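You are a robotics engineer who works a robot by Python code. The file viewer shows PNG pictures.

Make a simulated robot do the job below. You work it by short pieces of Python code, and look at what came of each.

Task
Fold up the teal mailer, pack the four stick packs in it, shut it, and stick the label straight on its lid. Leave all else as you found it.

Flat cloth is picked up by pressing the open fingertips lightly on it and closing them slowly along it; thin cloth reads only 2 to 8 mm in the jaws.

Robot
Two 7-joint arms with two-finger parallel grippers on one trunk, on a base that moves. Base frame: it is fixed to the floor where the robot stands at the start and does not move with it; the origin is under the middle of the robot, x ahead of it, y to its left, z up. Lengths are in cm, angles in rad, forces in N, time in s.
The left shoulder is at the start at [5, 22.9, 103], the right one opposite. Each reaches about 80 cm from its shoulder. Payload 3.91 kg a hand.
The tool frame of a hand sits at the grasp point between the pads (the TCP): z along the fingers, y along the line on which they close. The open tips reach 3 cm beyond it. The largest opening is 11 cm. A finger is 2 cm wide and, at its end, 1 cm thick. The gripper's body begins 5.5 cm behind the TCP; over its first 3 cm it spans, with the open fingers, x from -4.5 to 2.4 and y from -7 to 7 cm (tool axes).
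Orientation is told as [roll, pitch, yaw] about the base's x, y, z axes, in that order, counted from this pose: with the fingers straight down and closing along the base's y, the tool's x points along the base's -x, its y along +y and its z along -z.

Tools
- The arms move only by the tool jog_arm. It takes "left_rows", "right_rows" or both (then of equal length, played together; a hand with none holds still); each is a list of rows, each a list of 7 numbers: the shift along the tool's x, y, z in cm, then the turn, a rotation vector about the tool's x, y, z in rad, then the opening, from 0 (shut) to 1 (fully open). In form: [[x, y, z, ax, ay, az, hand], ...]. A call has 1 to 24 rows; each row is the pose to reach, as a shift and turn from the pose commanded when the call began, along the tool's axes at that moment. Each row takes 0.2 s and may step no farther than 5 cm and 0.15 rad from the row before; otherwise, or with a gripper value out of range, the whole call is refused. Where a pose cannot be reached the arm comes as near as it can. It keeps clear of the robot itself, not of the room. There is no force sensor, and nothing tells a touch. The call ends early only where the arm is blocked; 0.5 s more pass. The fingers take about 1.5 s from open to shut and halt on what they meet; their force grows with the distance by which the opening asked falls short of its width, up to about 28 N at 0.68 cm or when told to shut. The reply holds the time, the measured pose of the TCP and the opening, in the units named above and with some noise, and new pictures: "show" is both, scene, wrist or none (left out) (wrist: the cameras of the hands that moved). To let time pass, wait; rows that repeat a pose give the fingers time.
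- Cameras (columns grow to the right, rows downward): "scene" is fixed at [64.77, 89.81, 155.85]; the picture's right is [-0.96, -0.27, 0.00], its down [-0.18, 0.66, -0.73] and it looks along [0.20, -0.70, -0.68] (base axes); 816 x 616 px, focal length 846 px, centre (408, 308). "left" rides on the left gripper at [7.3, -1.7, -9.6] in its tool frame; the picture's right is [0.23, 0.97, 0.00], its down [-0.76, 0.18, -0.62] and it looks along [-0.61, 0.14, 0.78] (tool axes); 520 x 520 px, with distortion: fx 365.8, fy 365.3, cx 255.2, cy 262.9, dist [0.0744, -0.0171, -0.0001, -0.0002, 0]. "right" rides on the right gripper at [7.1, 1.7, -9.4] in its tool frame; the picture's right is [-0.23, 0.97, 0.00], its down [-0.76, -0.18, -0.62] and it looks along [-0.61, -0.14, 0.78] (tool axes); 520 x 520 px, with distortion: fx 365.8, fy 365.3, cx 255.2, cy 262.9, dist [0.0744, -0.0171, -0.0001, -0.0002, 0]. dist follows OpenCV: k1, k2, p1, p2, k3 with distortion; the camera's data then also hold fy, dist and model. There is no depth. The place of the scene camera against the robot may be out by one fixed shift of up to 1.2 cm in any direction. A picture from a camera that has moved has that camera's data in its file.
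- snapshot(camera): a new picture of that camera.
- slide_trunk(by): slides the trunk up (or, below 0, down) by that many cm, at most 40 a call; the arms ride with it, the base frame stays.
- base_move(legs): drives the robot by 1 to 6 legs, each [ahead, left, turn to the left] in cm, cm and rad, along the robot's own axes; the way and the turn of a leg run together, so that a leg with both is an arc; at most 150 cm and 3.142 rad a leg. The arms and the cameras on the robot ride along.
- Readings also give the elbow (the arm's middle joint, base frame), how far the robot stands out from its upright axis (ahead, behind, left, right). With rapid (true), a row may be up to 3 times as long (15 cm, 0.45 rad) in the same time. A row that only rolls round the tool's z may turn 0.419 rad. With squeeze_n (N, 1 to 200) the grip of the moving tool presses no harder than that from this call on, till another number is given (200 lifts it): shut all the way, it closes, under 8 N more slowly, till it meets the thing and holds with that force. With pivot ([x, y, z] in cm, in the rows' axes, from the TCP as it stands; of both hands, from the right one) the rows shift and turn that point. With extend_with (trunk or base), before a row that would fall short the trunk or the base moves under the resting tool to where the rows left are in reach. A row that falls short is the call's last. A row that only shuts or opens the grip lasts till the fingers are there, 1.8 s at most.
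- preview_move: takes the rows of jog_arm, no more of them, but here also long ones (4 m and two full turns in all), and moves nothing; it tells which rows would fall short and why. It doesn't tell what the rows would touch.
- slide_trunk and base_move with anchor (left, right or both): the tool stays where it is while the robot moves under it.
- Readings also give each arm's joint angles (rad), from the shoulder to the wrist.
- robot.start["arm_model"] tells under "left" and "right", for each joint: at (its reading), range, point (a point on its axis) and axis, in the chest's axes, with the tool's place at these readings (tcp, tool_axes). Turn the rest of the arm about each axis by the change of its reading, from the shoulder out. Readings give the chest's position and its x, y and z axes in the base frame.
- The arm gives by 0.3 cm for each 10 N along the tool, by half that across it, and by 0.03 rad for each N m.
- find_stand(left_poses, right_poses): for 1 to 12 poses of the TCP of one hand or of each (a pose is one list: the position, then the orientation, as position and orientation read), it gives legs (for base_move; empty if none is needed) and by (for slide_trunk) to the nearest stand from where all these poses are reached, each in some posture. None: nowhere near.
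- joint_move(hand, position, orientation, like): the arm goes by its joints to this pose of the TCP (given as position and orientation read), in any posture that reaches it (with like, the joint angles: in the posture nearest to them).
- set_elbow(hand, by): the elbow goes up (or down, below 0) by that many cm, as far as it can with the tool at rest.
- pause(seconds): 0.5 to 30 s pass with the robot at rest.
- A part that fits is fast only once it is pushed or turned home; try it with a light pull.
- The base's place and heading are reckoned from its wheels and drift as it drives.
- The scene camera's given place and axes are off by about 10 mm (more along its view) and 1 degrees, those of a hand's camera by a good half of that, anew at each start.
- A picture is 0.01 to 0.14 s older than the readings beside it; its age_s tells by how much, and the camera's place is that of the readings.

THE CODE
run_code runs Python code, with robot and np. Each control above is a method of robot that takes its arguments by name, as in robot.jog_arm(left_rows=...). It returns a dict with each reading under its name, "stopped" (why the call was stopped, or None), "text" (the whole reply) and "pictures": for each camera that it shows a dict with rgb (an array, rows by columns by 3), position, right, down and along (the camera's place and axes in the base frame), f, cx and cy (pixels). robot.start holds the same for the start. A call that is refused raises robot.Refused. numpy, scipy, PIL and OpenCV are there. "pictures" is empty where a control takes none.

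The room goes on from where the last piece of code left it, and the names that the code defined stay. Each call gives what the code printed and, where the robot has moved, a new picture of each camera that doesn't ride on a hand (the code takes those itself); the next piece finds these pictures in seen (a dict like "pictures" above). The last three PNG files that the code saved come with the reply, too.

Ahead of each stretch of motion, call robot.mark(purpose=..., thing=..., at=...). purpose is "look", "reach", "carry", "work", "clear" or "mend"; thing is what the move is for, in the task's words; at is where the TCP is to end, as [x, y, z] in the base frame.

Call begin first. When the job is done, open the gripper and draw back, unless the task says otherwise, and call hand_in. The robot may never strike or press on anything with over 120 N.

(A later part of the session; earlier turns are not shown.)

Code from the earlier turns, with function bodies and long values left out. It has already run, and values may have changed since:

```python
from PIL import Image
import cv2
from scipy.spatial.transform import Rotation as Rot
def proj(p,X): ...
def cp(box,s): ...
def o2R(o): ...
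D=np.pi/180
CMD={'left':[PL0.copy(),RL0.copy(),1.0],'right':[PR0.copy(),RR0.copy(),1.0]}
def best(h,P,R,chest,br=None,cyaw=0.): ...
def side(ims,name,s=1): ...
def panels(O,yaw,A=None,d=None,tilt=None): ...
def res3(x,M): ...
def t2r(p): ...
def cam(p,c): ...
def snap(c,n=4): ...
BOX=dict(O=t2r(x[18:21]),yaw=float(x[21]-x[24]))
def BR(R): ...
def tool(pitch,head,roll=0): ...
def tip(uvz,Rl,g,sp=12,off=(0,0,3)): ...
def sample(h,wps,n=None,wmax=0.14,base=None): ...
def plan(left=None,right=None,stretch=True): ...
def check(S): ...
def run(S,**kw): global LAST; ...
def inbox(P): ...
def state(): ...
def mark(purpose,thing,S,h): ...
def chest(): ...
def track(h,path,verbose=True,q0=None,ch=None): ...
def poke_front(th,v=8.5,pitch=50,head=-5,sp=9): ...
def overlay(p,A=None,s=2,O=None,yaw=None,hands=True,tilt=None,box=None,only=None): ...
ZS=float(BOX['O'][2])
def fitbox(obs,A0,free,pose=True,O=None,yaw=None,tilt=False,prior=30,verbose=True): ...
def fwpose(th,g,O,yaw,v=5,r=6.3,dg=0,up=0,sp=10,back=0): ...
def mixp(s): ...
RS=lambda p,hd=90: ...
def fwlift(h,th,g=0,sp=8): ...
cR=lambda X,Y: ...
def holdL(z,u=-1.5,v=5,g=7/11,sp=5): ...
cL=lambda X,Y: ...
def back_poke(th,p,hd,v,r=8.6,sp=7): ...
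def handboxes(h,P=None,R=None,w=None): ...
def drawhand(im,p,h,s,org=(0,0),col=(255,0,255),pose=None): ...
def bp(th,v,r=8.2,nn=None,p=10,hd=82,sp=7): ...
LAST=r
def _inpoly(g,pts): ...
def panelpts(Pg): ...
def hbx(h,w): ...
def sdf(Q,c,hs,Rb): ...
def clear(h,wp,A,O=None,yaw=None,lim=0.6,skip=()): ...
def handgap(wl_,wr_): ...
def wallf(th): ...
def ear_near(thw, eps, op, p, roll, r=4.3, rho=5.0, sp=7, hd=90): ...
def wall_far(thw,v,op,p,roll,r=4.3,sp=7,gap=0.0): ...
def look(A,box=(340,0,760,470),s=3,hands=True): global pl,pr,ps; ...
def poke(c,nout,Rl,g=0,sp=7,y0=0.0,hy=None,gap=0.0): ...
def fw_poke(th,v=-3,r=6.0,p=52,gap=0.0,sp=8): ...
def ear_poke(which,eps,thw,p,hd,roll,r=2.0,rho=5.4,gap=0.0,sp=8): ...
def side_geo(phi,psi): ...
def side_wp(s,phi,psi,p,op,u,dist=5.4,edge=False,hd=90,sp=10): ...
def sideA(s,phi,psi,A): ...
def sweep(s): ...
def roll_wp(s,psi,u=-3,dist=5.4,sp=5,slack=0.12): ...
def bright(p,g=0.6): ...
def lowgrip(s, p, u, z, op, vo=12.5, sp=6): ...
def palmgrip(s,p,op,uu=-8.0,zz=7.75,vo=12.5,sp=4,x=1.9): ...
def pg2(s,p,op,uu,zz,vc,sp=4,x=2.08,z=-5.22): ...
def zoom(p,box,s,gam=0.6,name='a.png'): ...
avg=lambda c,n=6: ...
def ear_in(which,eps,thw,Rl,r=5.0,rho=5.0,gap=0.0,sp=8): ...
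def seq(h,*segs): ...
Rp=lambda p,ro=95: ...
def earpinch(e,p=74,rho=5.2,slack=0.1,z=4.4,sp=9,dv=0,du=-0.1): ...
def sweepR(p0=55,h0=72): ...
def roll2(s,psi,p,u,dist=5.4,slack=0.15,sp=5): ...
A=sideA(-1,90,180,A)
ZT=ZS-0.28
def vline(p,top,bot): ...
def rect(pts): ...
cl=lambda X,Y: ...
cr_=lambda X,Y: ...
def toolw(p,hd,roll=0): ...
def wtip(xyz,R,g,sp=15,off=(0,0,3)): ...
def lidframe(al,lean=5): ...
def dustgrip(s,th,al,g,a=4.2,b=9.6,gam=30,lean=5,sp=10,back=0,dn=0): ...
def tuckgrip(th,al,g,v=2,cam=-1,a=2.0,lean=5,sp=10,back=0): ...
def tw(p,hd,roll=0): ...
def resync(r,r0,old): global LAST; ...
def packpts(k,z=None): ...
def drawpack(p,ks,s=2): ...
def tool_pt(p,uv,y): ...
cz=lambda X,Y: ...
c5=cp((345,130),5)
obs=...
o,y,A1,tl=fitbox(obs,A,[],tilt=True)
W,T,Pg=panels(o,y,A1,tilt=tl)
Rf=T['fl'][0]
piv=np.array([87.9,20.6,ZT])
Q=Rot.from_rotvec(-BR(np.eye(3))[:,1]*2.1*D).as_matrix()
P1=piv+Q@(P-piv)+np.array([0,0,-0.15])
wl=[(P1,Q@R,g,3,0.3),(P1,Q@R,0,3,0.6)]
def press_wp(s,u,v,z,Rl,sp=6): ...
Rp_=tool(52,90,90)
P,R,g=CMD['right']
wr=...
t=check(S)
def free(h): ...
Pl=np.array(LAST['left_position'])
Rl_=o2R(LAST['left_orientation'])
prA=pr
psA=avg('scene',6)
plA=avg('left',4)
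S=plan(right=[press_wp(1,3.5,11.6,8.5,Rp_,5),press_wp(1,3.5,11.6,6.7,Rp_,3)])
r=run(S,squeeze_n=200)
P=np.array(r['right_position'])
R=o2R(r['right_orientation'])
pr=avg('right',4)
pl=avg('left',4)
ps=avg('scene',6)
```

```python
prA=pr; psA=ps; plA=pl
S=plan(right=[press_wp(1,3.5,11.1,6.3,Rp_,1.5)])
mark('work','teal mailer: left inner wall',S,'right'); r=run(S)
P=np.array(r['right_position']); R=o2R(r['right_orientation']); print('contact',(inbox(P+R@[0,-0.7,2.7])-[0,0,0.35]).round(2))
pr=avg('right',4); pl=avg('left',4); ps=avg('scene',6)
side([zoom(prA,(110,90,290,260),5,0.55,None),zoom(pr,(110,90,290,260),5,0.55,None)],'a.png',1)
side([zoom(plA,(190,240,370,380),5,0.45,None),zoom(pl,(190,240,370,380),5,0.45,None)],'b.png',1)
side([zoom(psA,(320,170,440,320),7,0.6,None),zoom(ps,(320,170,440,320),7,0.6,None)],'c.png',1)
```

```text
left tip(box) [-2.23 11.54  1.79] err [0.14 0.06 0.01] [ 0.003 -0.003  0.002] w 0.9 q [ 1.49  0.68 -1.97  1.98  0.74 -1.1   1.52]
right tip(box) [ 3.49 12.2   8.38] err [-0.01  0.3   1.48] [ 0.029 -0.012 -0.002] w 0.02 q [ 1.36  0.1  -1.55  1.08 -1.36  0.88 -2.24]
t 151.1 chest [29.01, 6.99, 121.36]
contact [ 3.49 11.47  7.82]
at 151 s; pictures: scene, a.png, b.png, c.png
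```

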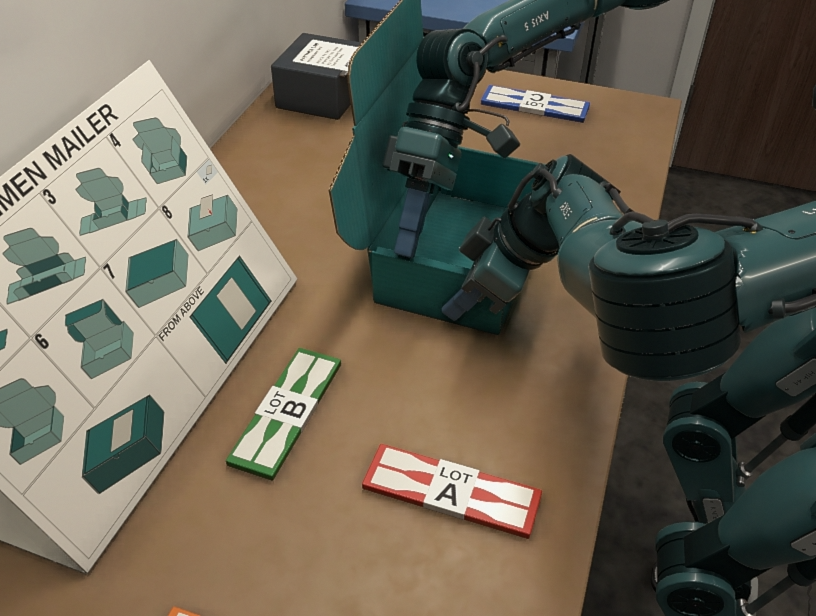

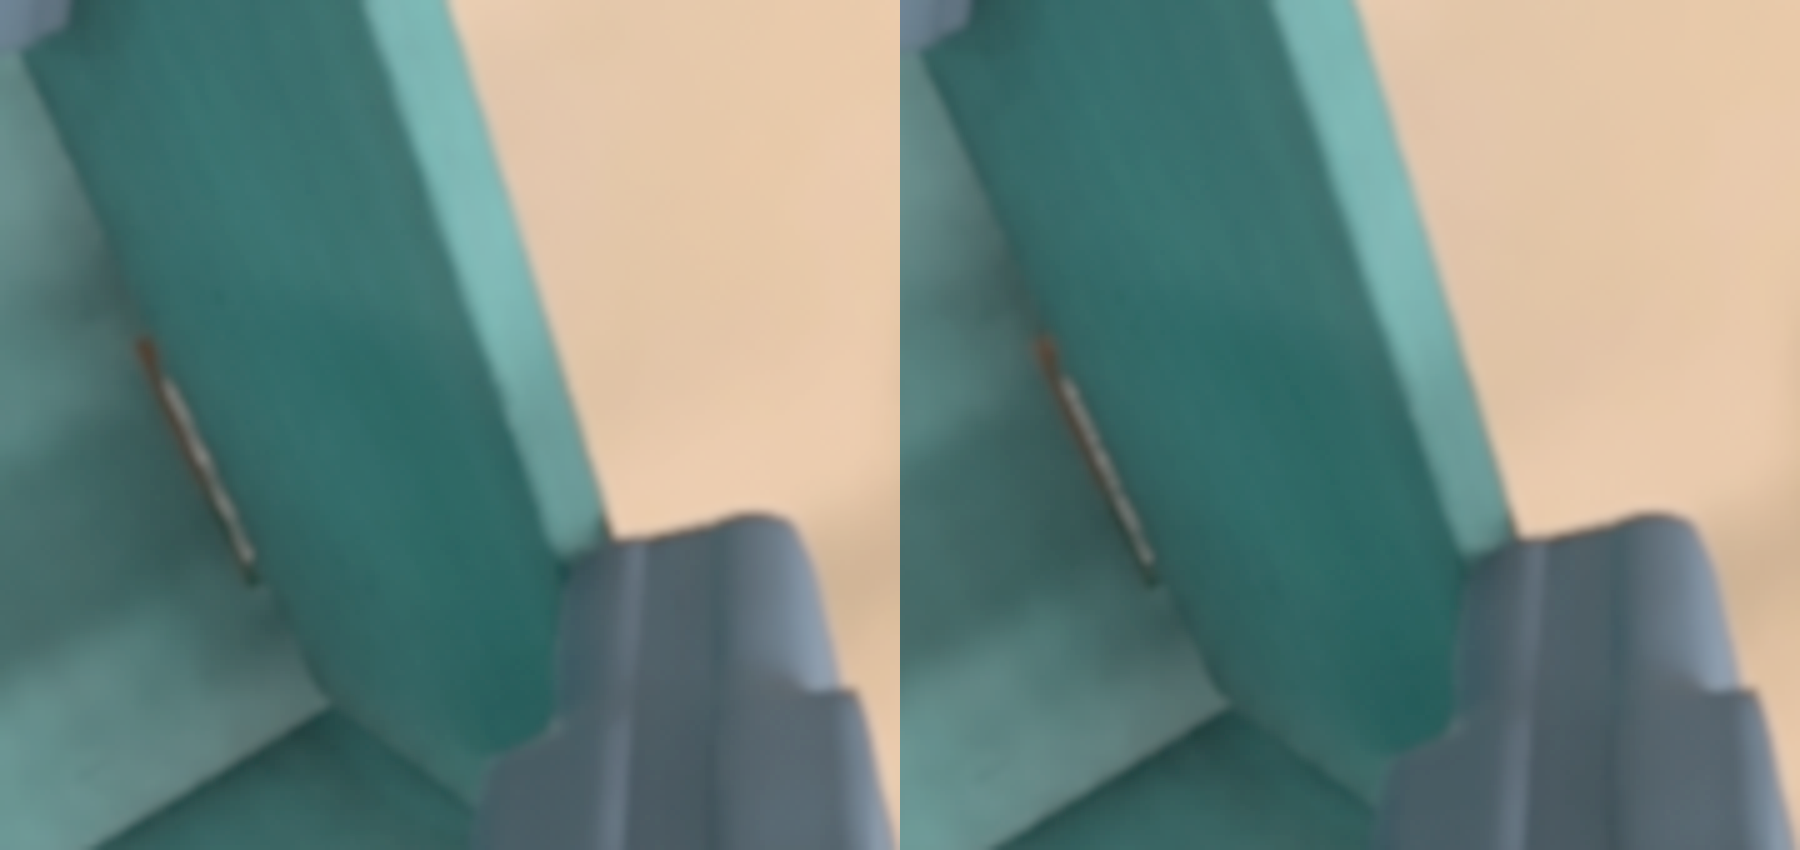

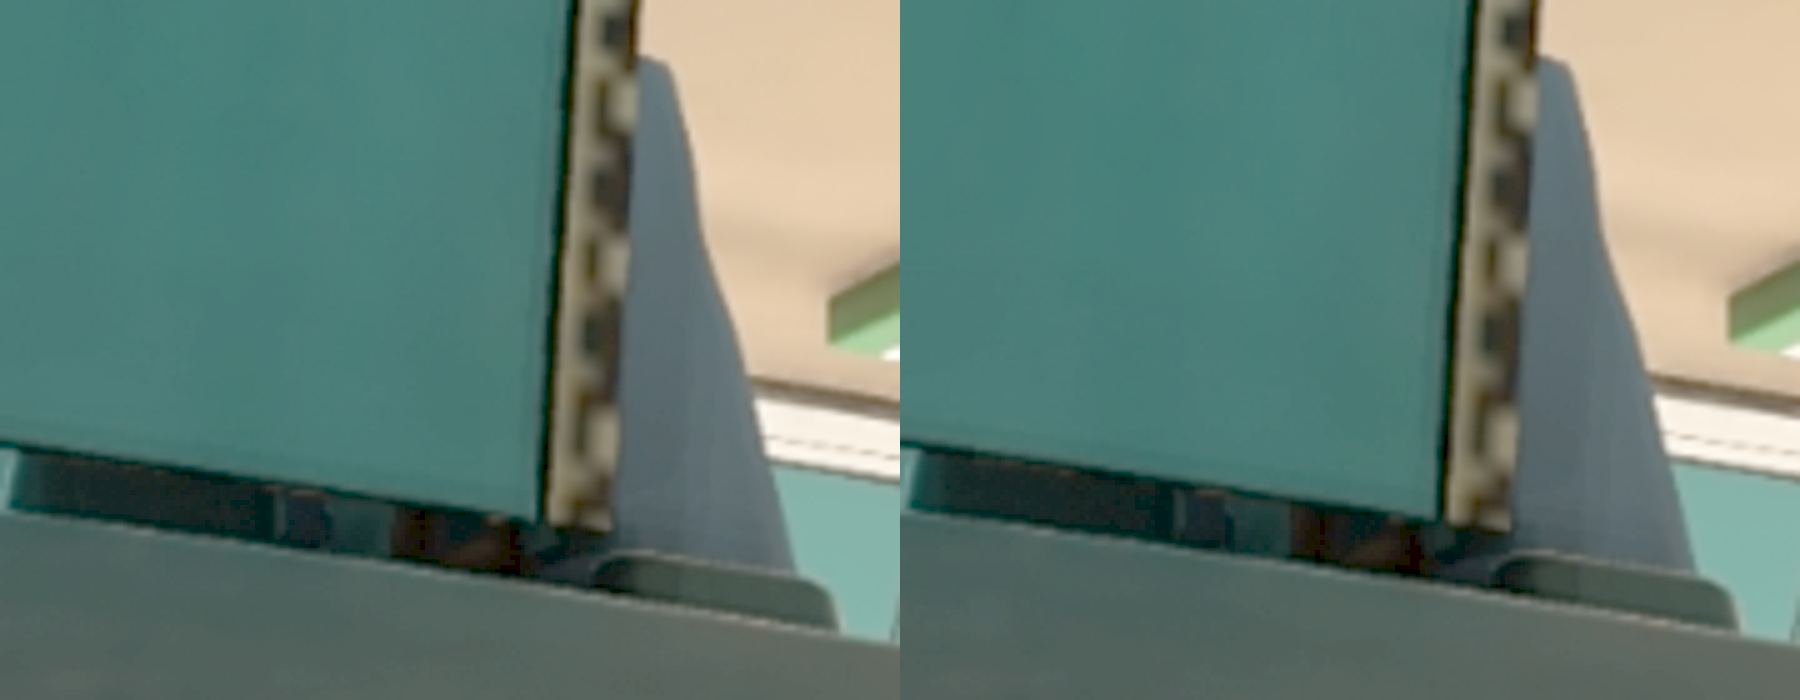

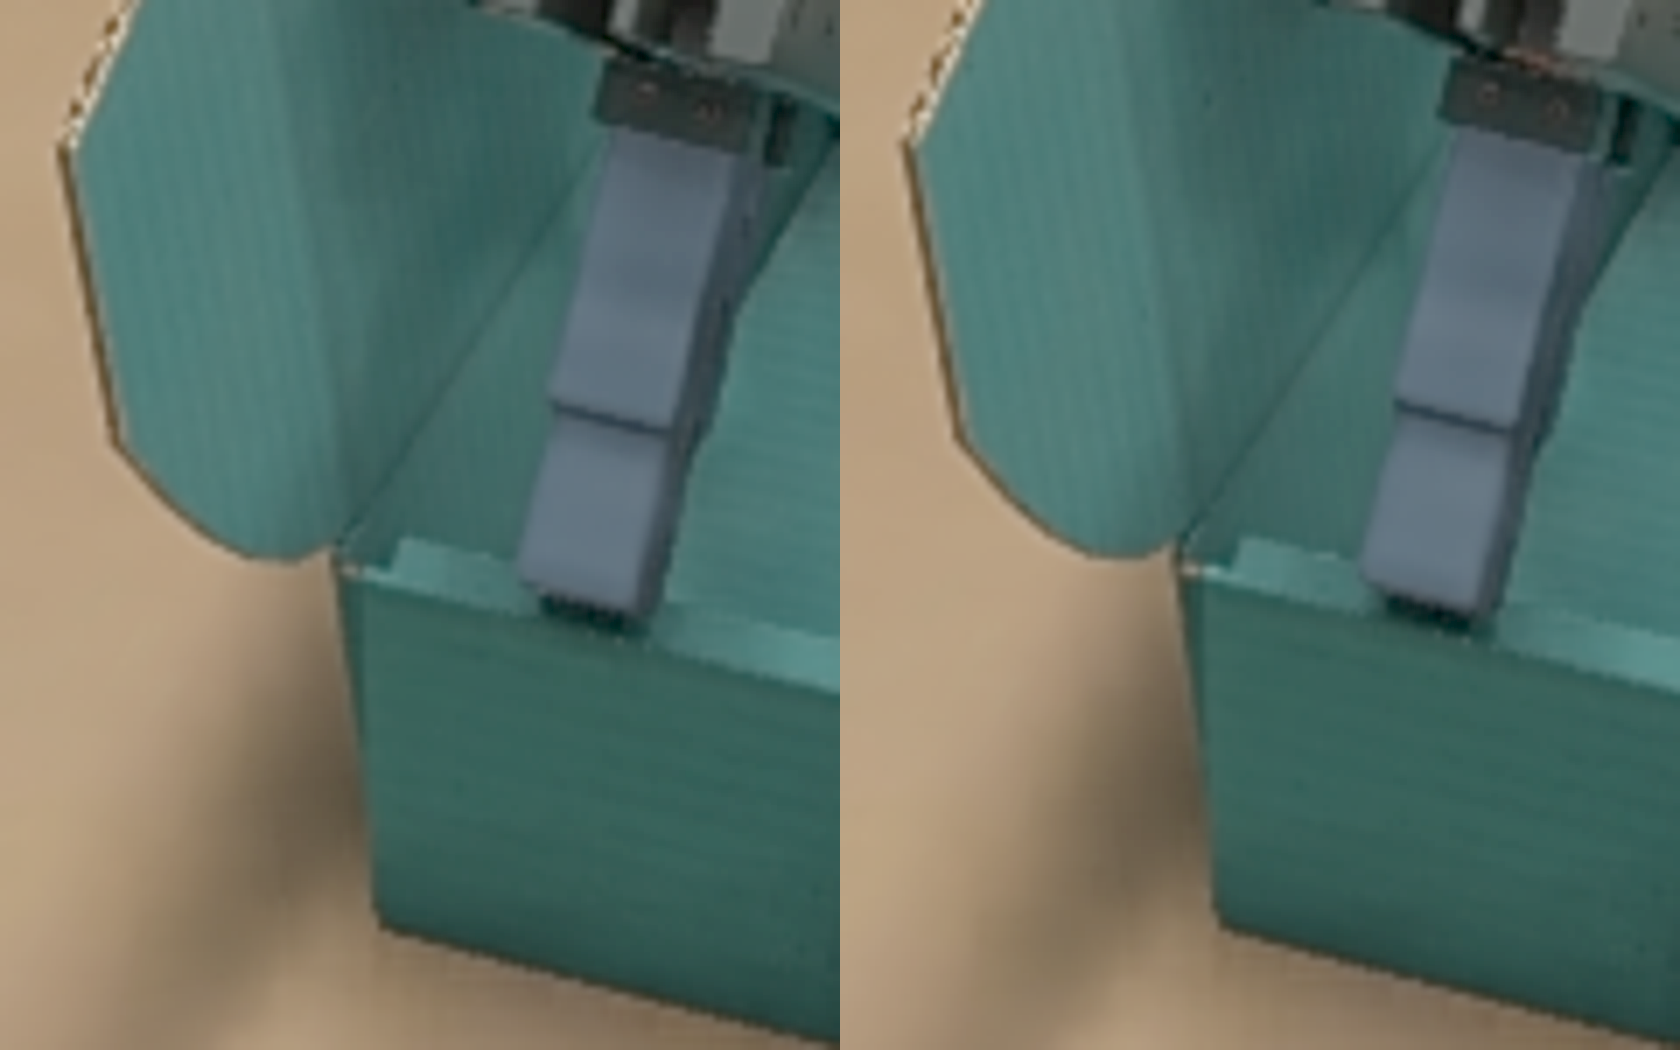

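```python
Rq=tool(84,90,90)
wr=[press_wp(1,3.5,11.45,8.5,tool(54,90,90),6),tip((3.6,11.45,8.9),Rq,0,8),tip((3.6,11.45,8.2),Rq,0,4),tip((3.6,11.4,6.5),Rq,0,3)]
for w in wr: print(clear('right',w,A,lim=1.2,skip=('oL','sL','iL','eBL','eFL')),handgap(CMD['left'],w))
S=plan(right=wr); t=check(S); track('right',S['right'])
if 'every row' in t and min(handgap(CMD['left'],w)[0] for w in S['right'])>0.9:
    prA=pr; psA=ps; plA=pl
    mark('work','teal mailer: left inner wall',S,'right'); r=run(S)
    pr=avg('right',4); pl=avg('left',4); ps=avg('scene',6)
    side([zoom(pr,(110,60,330,300),4,0.55,None)],'a.png',1)
    side([zoom(plA,(190,240,370,380),5,0.45,None),zoom(pl,(190,240,370,380),5,0.45,None)],'b.png',1)
    side([zoom(psA,(320,170,440,320),7,0.6,None),zoom(ps,(320,170,440,320),7,0.6,None)],'c.png',1)
```

```text
hous/Ld 1.1 (2.7, 'Lwrist/Rcam')
 (2.7, 'Lwrist/Rcam')
hous/Ld 1.2, hous/dL 1.2 (2.3, 'Lwrist/Rcam')
hous/Ld 1.0, hous/dL 1.0 (1.5, 'Lhous/Rcam')
10 rows; every row is in reach
right min margin 0.03 at row 10/10 [ 1.45 -0.37 -1.64  0.45 -1.53  1.38 -2.24] max step 0.22 end [ 1.45 -0.37 -1.64  0.45 -1.53  1.38 -2.24] psi 1.6
left tip(box) [-2.24 11.53  1.79] err [0.14 0.06 0.01] [ 0.001 -0.001 -0.   ] w 0.91 q [ 1.49  0.69 -1.97  1.97  0.74 -1.09  1.52]
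right tip(box) [ 3.64 11.33  7.97] err [ 0.03 -0.1   1.47] [ 0.009 -0.002 -0.002] w 0.02 q [ 1.51 -0.34 -1.73  0.51 -1.41  1.36 -2.22]
t 153.4 chest [28.94, 6.94, 121.39]
at 154 s; pictures: scene, a.png, b.png, c.png
```

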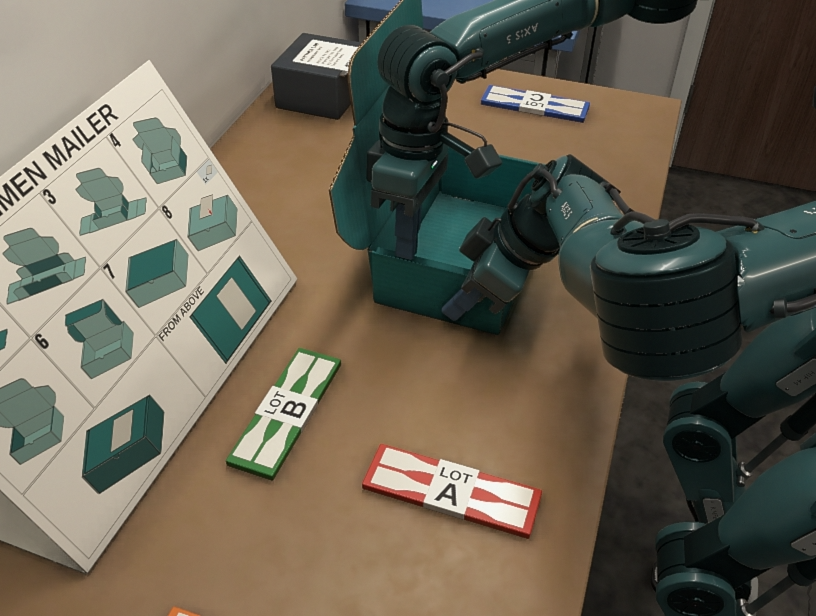

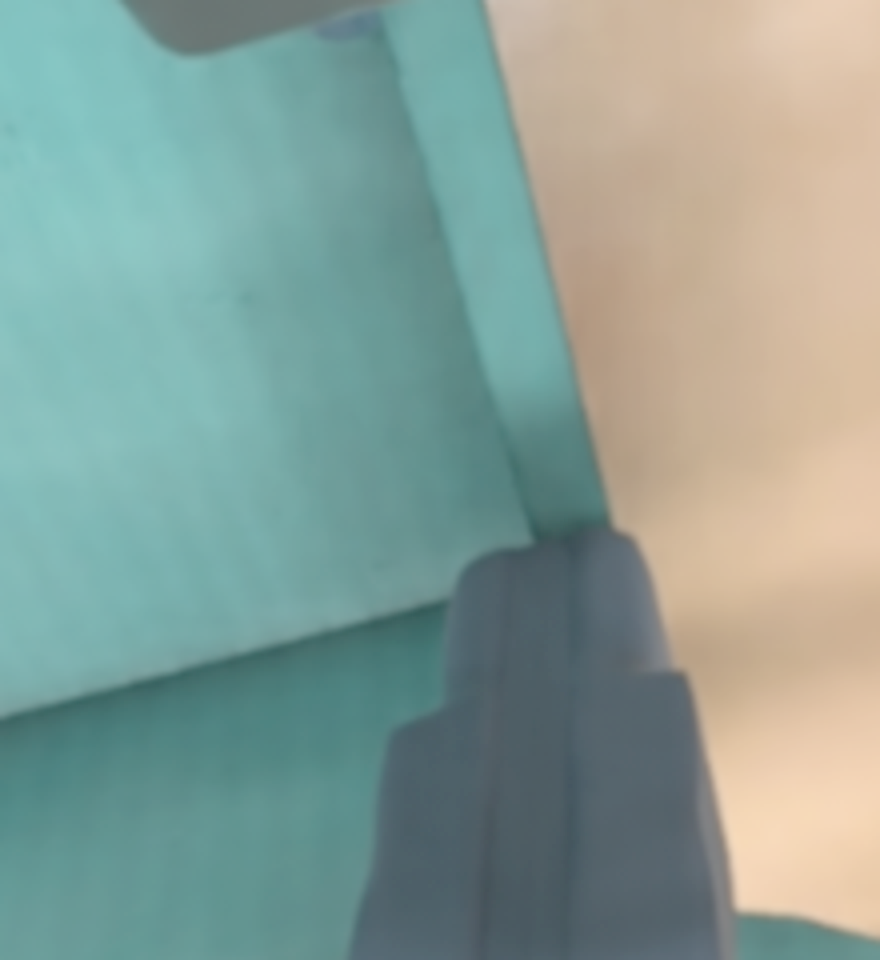

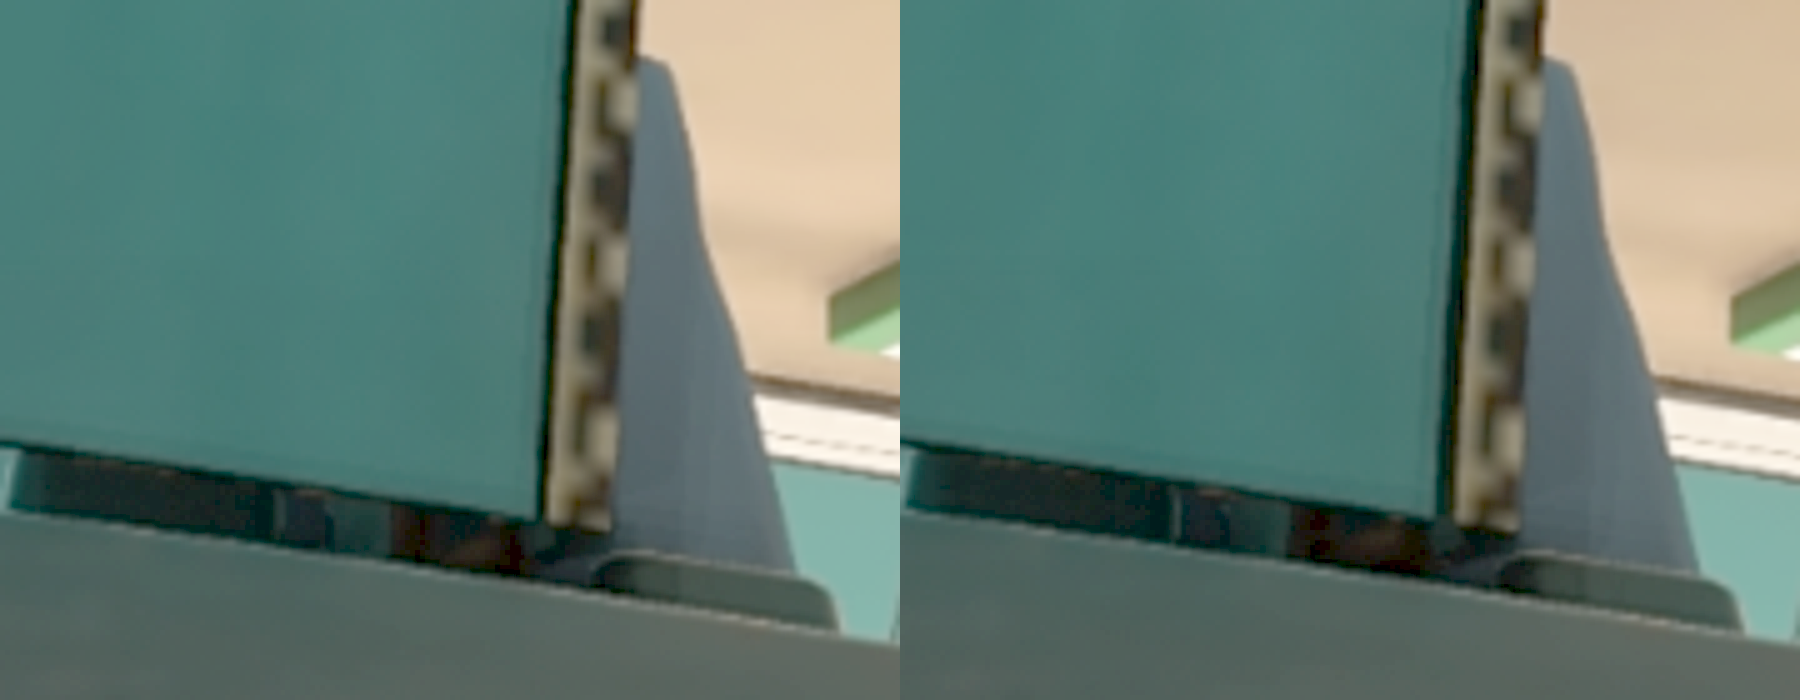

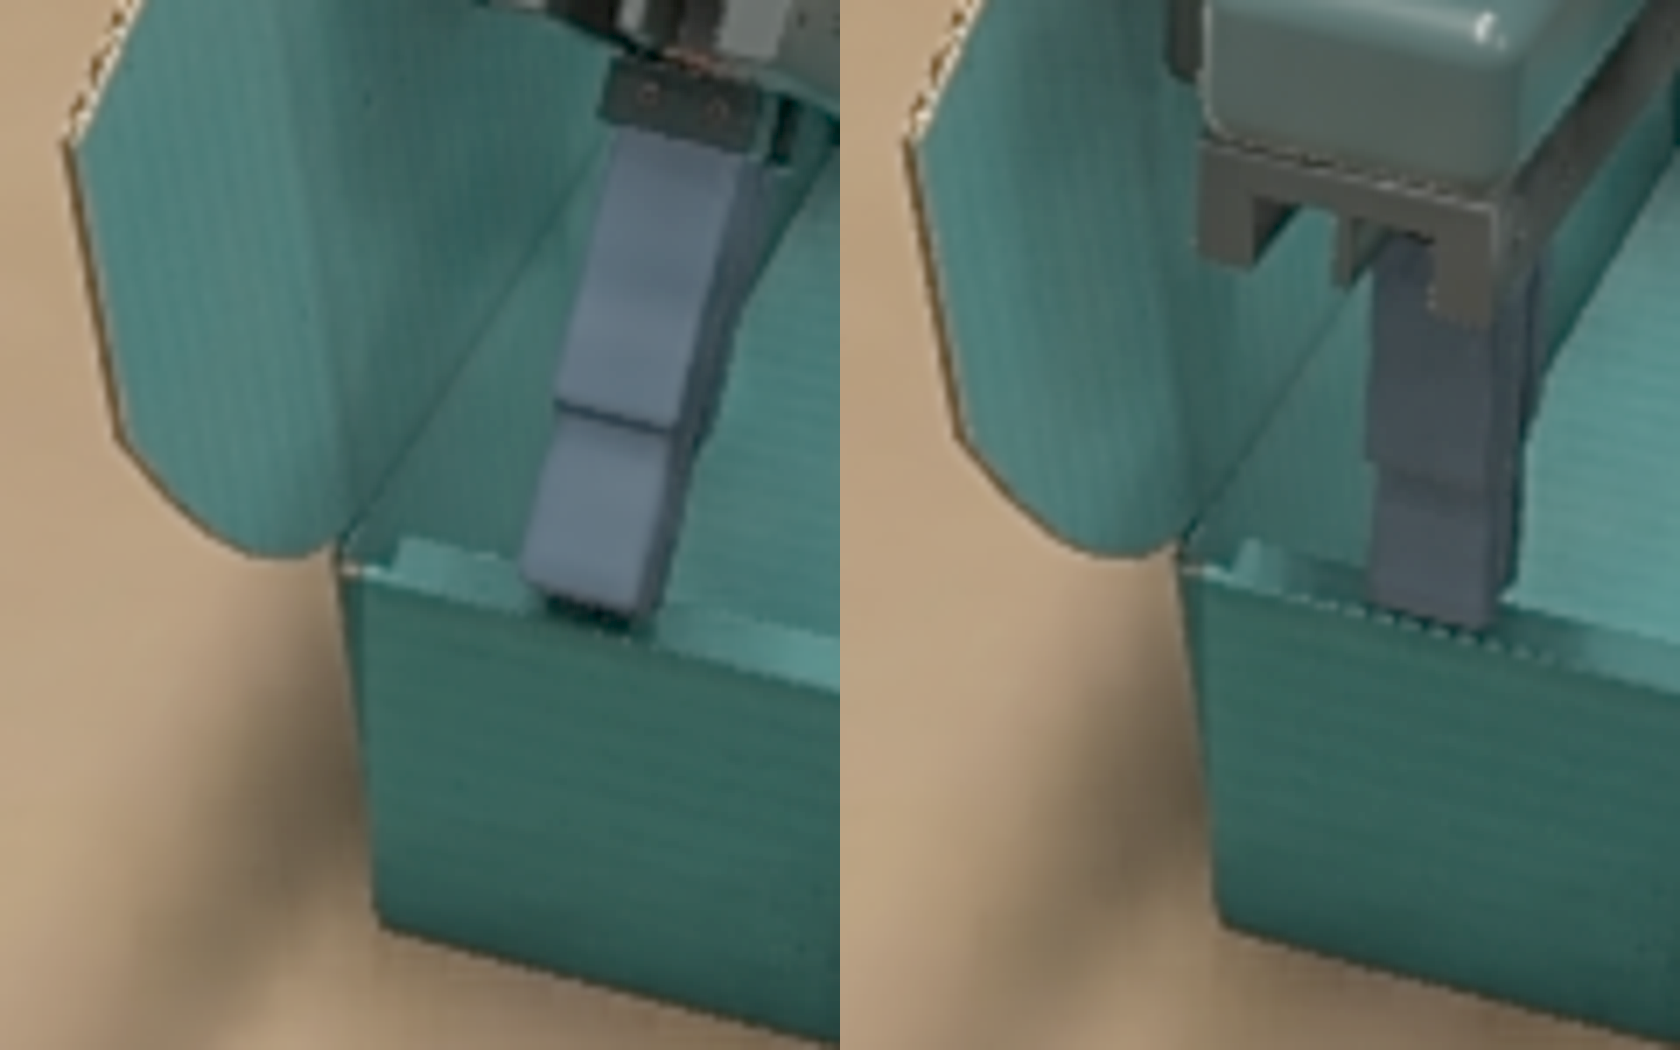

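```python
def boxview(p,z,ur,vr,su,sv):
    us=np.arange(ur[0],ur[1],1/su); vs=np.arange(vr[0],vr[1],1/sv); U,V=np.meshgrid(us,vs,indexing='ij')
    X=np.stack([U.ravel(),V.ravel(),np.full(U.size,z)],1)@BR(np.eye(3)).T+BOX['O']
    uv=proj(p,X).reshape(U.shape+(2,)).astype(np.float32)
    return cv2.remap(p['rgb'],uv[...,0],uv[...,1],cv2.INTER_CUBIC),us,vs
im,us,vs=boxview(prA,0,(0,8.5),(10,13.5),80,300)
Image.fromarray((255*(im/255.)**0.55).astype(np.uint8)).save('a.png')
for u0,u1 in ((1.0,1.8),(2.45,2.7),(3.2,4.6),(6,6.8)):
    pr_=im[(us>u0)&(us<u1)].mean(0)
    print(u0,u1); print(' '.join(f'{v:.2f}:{a:.0f}/{b:.0f}' for v,(a,b,c_) in zip(vs[::15],pr_[::15]) if 10.9<v<12.0))
print('cam',inbox(prA['position']).round(1))
# slot and tab sizes on the flat blank, from the early pictures
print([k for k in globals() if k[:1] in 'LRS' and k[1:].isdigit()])
```

```text
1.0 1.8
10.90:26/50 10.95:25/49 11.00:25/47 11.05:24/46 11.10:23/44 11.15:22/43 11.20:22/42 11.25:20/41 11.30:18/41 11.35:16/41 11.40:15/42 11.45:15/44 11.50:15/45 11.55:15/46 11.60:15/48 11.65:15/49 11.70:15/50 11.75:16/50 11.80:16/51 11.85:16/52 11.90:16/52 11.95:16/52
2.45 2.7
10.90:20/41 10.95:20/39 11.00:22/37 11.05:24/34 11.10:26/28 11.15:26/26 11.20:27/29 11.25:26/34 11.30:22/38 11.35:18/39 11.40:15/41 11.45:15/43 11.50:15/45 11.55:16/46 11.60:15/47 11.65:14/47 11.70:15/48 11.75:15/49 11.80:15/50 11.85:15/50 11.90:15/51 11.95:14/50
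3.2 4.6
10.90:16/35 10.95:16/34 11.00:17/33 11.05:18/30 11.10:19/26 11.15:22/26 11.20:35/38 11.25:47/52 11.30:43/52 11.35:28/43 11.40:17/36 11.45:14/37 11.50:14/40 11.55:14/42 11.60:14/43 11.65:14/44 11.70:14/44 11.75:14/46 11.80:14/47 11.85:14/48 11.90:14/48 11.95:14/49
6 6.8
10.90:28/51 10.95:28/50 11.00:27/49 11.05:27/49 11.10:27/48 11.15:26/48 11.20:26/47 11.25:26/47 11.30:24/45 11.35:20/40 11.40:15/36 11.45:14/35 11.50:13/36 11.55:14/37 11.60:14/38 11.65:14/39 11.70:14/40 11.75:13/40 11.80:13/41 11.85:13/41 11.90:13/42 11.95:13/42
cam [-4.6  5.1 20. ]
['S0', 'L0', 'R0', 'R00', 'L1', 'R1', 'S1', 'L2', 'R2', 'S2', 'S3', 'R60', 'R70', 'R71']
at 154 s; pictures: a.png
```

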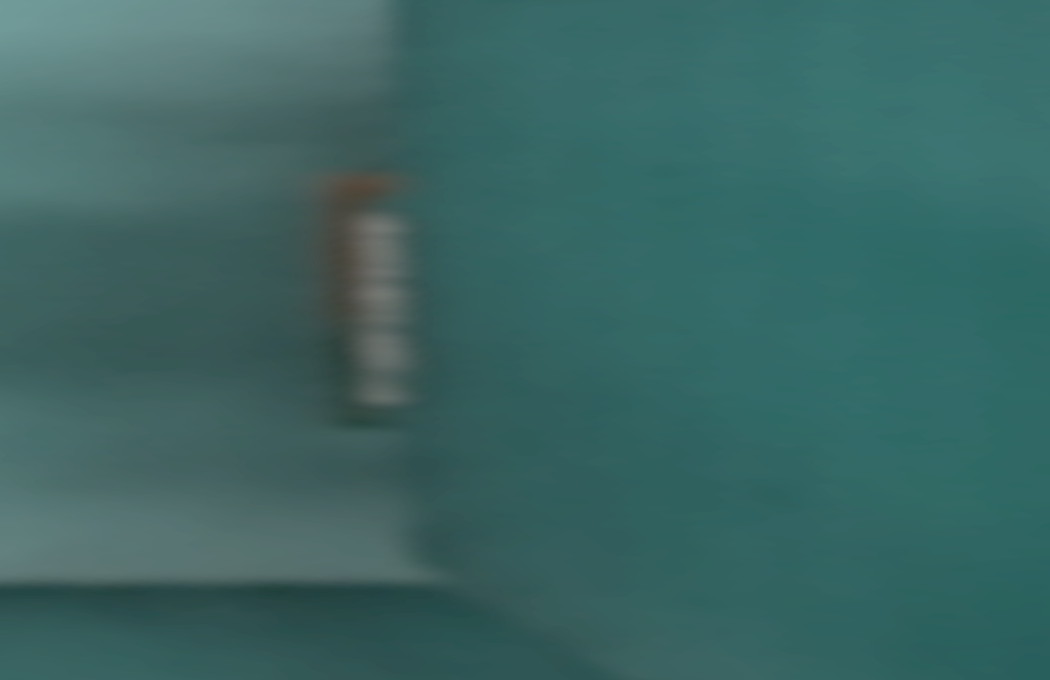

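```python
Pr,Rr,gr=CMD['right']; Pl,Rl_,gl=CMD['left']; vv=BR(np.eye(3))[:,1]; up=np.array([0,0,1.])
Pl2=Pl-0.05*vv
S={'right':[(Pr+0.7*up,Rr,0),(Pr+1.3*up,Rr,0),(Pr+1.3*up,Rr,0),(Pr+1.3*up,Rr,0),(Pr+1.3*up,Rr,0)],
   'left':[(Pl,Rl_,0),(Pl,Rl_,0),(Pl,Rl_,0),(Pl2,Rl_,0.95/11),(Pl2,Rl_,0.95/11)]}
mark('work','teal mailer: left inner wall',S,'right'); r=run(S,squeeze_n=200)
plA=pl; plB=avg('left',4)
S={'right':[(Pr+0.8*up,Rr,0),(Pr+0.2*up,Rr,0)]}; r=run(S)
pl=avg('left',4)
side([zoom(x,(230,290,350,380),5,0.4,None) for x in (plA,plB,pl)],'b.png',1)
```

```text
left tip(box) [-2.17 11.46  1.8 ] err [0.22 0.05 0.03] [-0.004  0.007 -0.001] w 0.92 q [ 1.5   0.69 -1.96  1.98  0.76 -1.09  1.52]
right tip(box) [ 3.54 11.31  7.94] err [-0.08 -0.09  0.14] [ 0.    -0.002  0.   ] w 0.02 q [ 1.51 -0.34 -1.73  0.52 -1.42  1.37 -2.2 ]
t 155.1 chest [29.0, 6.97, 121.4]
left tip(box) [-2.19 11.46  1.82] err [0.19 0.04 0.05] [-0.001  0.003  0.001] w 0.96 q [ 1.49  0.69 -1.97  1.98  0.75 -1.09  1.52]
right tip(box) [ 3.57 11.28  7.87] err [-0.06 -0.13  1.17] [ 0.005 -0.004 -0.002] w 0.02 q [ 1.51 -0.34 -1.73  0.51 -1.42  1.36 -2.21]
t 155.8 chest [29.07, 6.9, 121.32]
at 156 s; pictures: scene, b.png
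```

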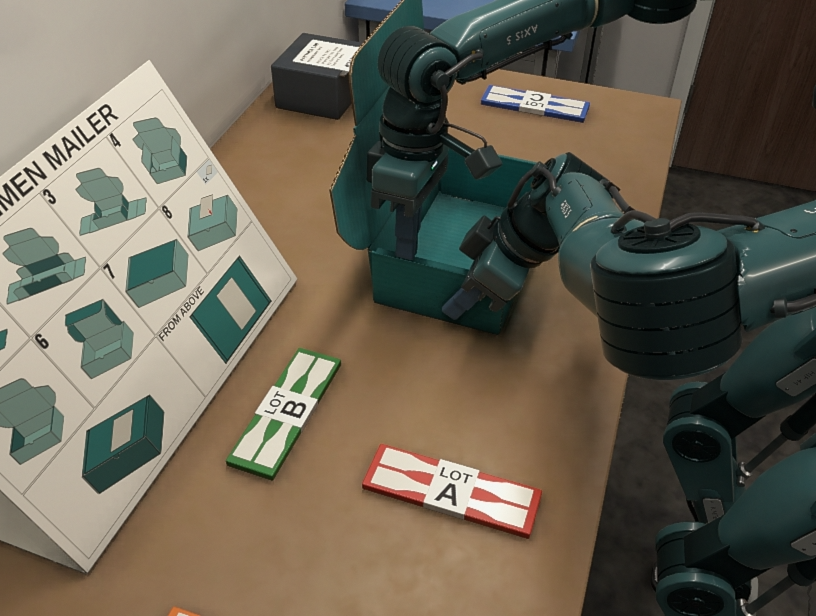

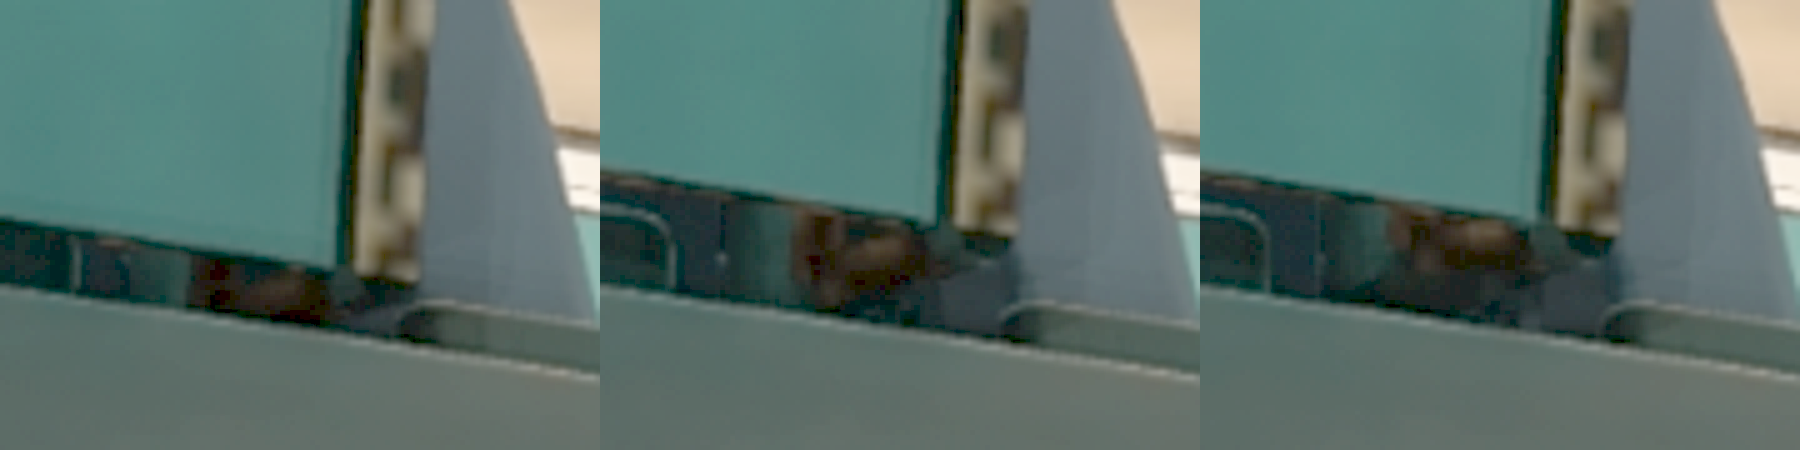

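```python
Pl,Rl_,gl=CMD['left']
S={'right':[(Pr-0.1*up,Rr,0)]*3,'left':[(Pl,Rl_,0.95/11),(Pl,Rl_,0.6/11),(Pl,Rl_,0.6/11)]}
mark('work','teal mailer: left inner wall',S,'right'); r=run(S)
plA=avg('left',4)
S={'right':[(Pr-0.1*up,Rr,0),(Pr+0.3*up,Rr,0),(Pr+1.3*up,Rr,0),(Pr+2.3*up,Rr,0)],'left':[(Pl,Rl_,2.0/11),(Pl,Rl_,2.8/11),(Pl,Rl_,2.8/11),(Pl,Rl_,2.8/11)]}
mark('clear','teal mailer: left inner wall',S,'right'); r=run(S)
pl=avg('left',4); pr=avg('right',4)
side([zoom(x,(200,270,380,380),5,0.4,None) for x in (plA,pl)],'b.png',1); zoom(pr,(110,60,330,300),4,0.55,'a.png')
```

```text
left tip(box) [-2.34 11.59  1.88] err [0.04 0.17 0.1 ] [ 0.002 -0.     0.002] w 0.94 q [ 1.49  0.69 -1.97  1.98  0.75 -1.09  1.52]
right tip(box) [ 3.56 11.28  7.82] err [-0.06 -0.14  1.42] [ 0.007 -0.003 -0.004] w 0.02 q [ 1.5  -0.34 -1.73  0.51 -1.41  1.36 -2.22]
t 157.0 chest [29.03, 6.88, 121.3]
left tip(box) [-2.26 11.55  1.88] err [0.14 0.14 0.11] [ 0.002  0.007 -0.005] w 2.84 q [ 1.49  0.69 -1.97  1.98  0.75 -1.09  1.51]
right tip(box) [ 3.5  11.21  8.75] err [-0.13 -0.19 -0.05] [ 0.002 -0.003 -0.003] w 0.02 q [ 1.53 -0.33 -1.72  0.55 -1.41  1.38 -2.19]
t 159.1 chest [29.11, 6.97, 121.35]
at 159 s; pictures: scene, b.png, a.png
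```

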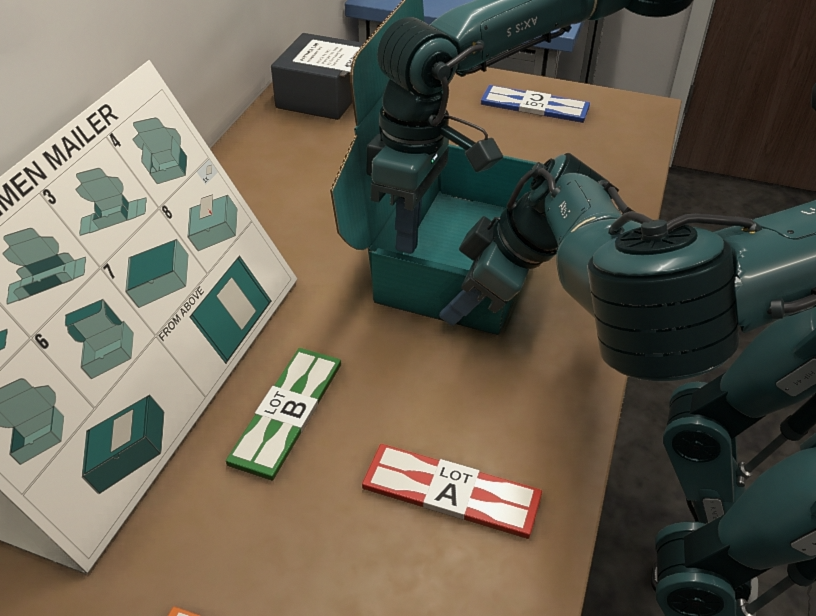

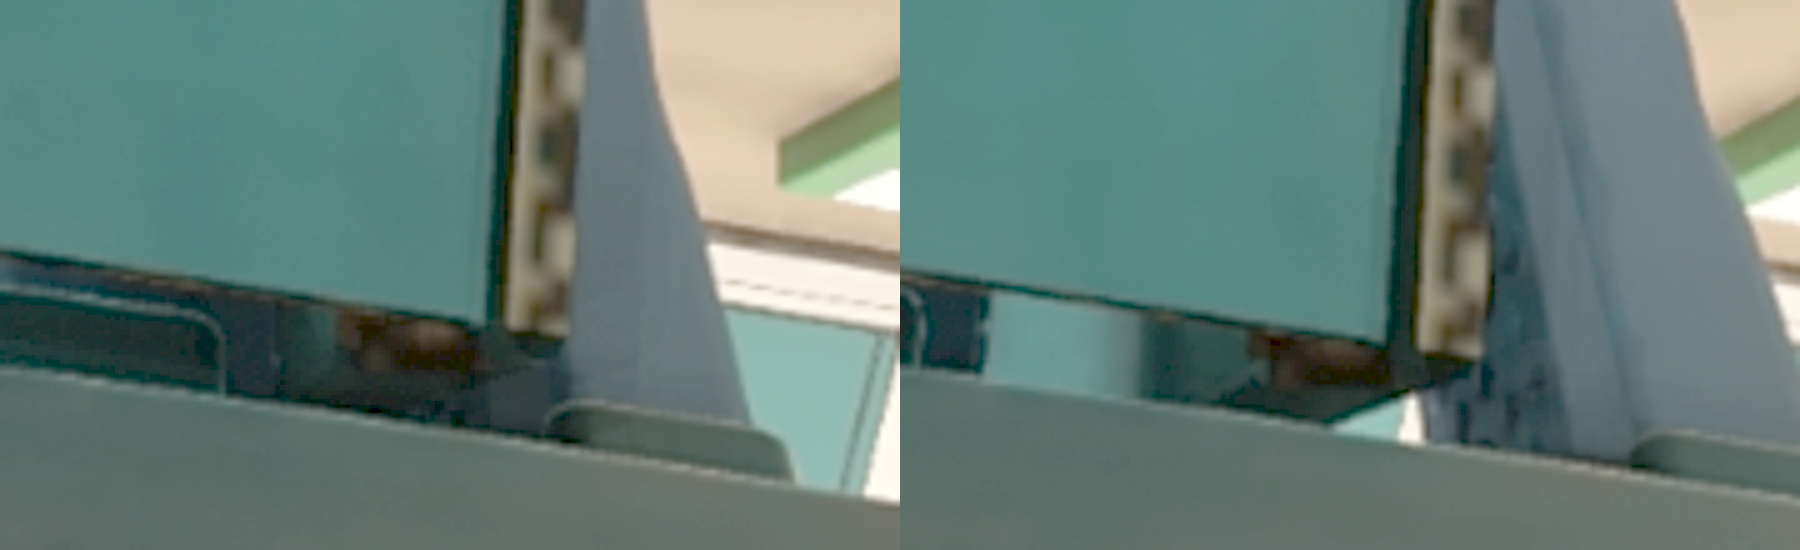

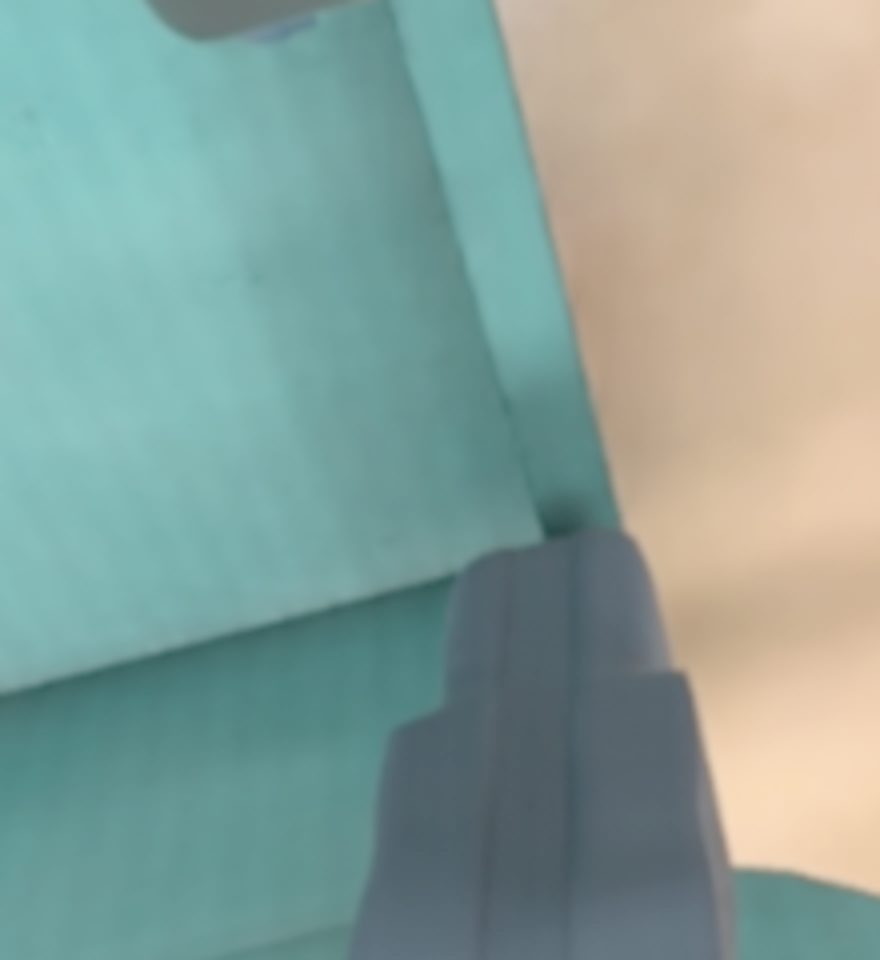

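```python
free('left'); free('right')
P,R,g=CMD['left']; Ra=tw(90,-2.7)
wl=[(P-8.5*R[:,2],R,3.2/11,14),wtip([70.5,32,99],tw(78,-3),0.5,20),wtip([72.3,43.75,ZT+9],Ra,7.2/11,20)]
Rv=tool(88,90,90)
wr=[tip((3.3,10,10.2),Rq,0,10),tip((2.8,-2,11),Rv,0,12)]
S=plan(left=wl,right=wr,stretch=False); t=check(S); assert 'every row' in t
print(min(handgap(a,b) for a,b in zip(S['left'],S['right'])),[clear('left',w,A) for w in S['left'][:6]])
mark('clear','teal mailer',S,'left'); r=run(S)
pr=avg('right',6); pl=avg('left',3); ps=avg('scene',6)
zoom(pr,(0,0,520,360),3,0.55,'a.png'); drawpack(pl,'ABD').save('b.png'); zoom(ps,(320,120,560,345),5,0.65,'c.png')
```

```text
10 rows; every row is in reach
(2.8, 'Lhous/Rcam') ['', '', '', '', '', '']
left tip(box) [-9.99 33.79  8.67] err [-0.21 -0.13 -0.05] [-0.003 -0.004  0.005] w 7.22 q [ 1.68  1.22 -1.86  1.82  1.57 -1.38  0.54]
right tip(box) [ 2.9  -1.93 10.58] err [ 0.11  0.07 -0.42] [-0.001  0.001  0.   ] w 0.02 q [ 1.62  0.15 -1.75  1.19 -1.44  1.4  -2.03]
t 162.4 chest [29.18, 7.09, 121.72]
at 162 s; pictures: scene, a.png, b.png, c.png
```

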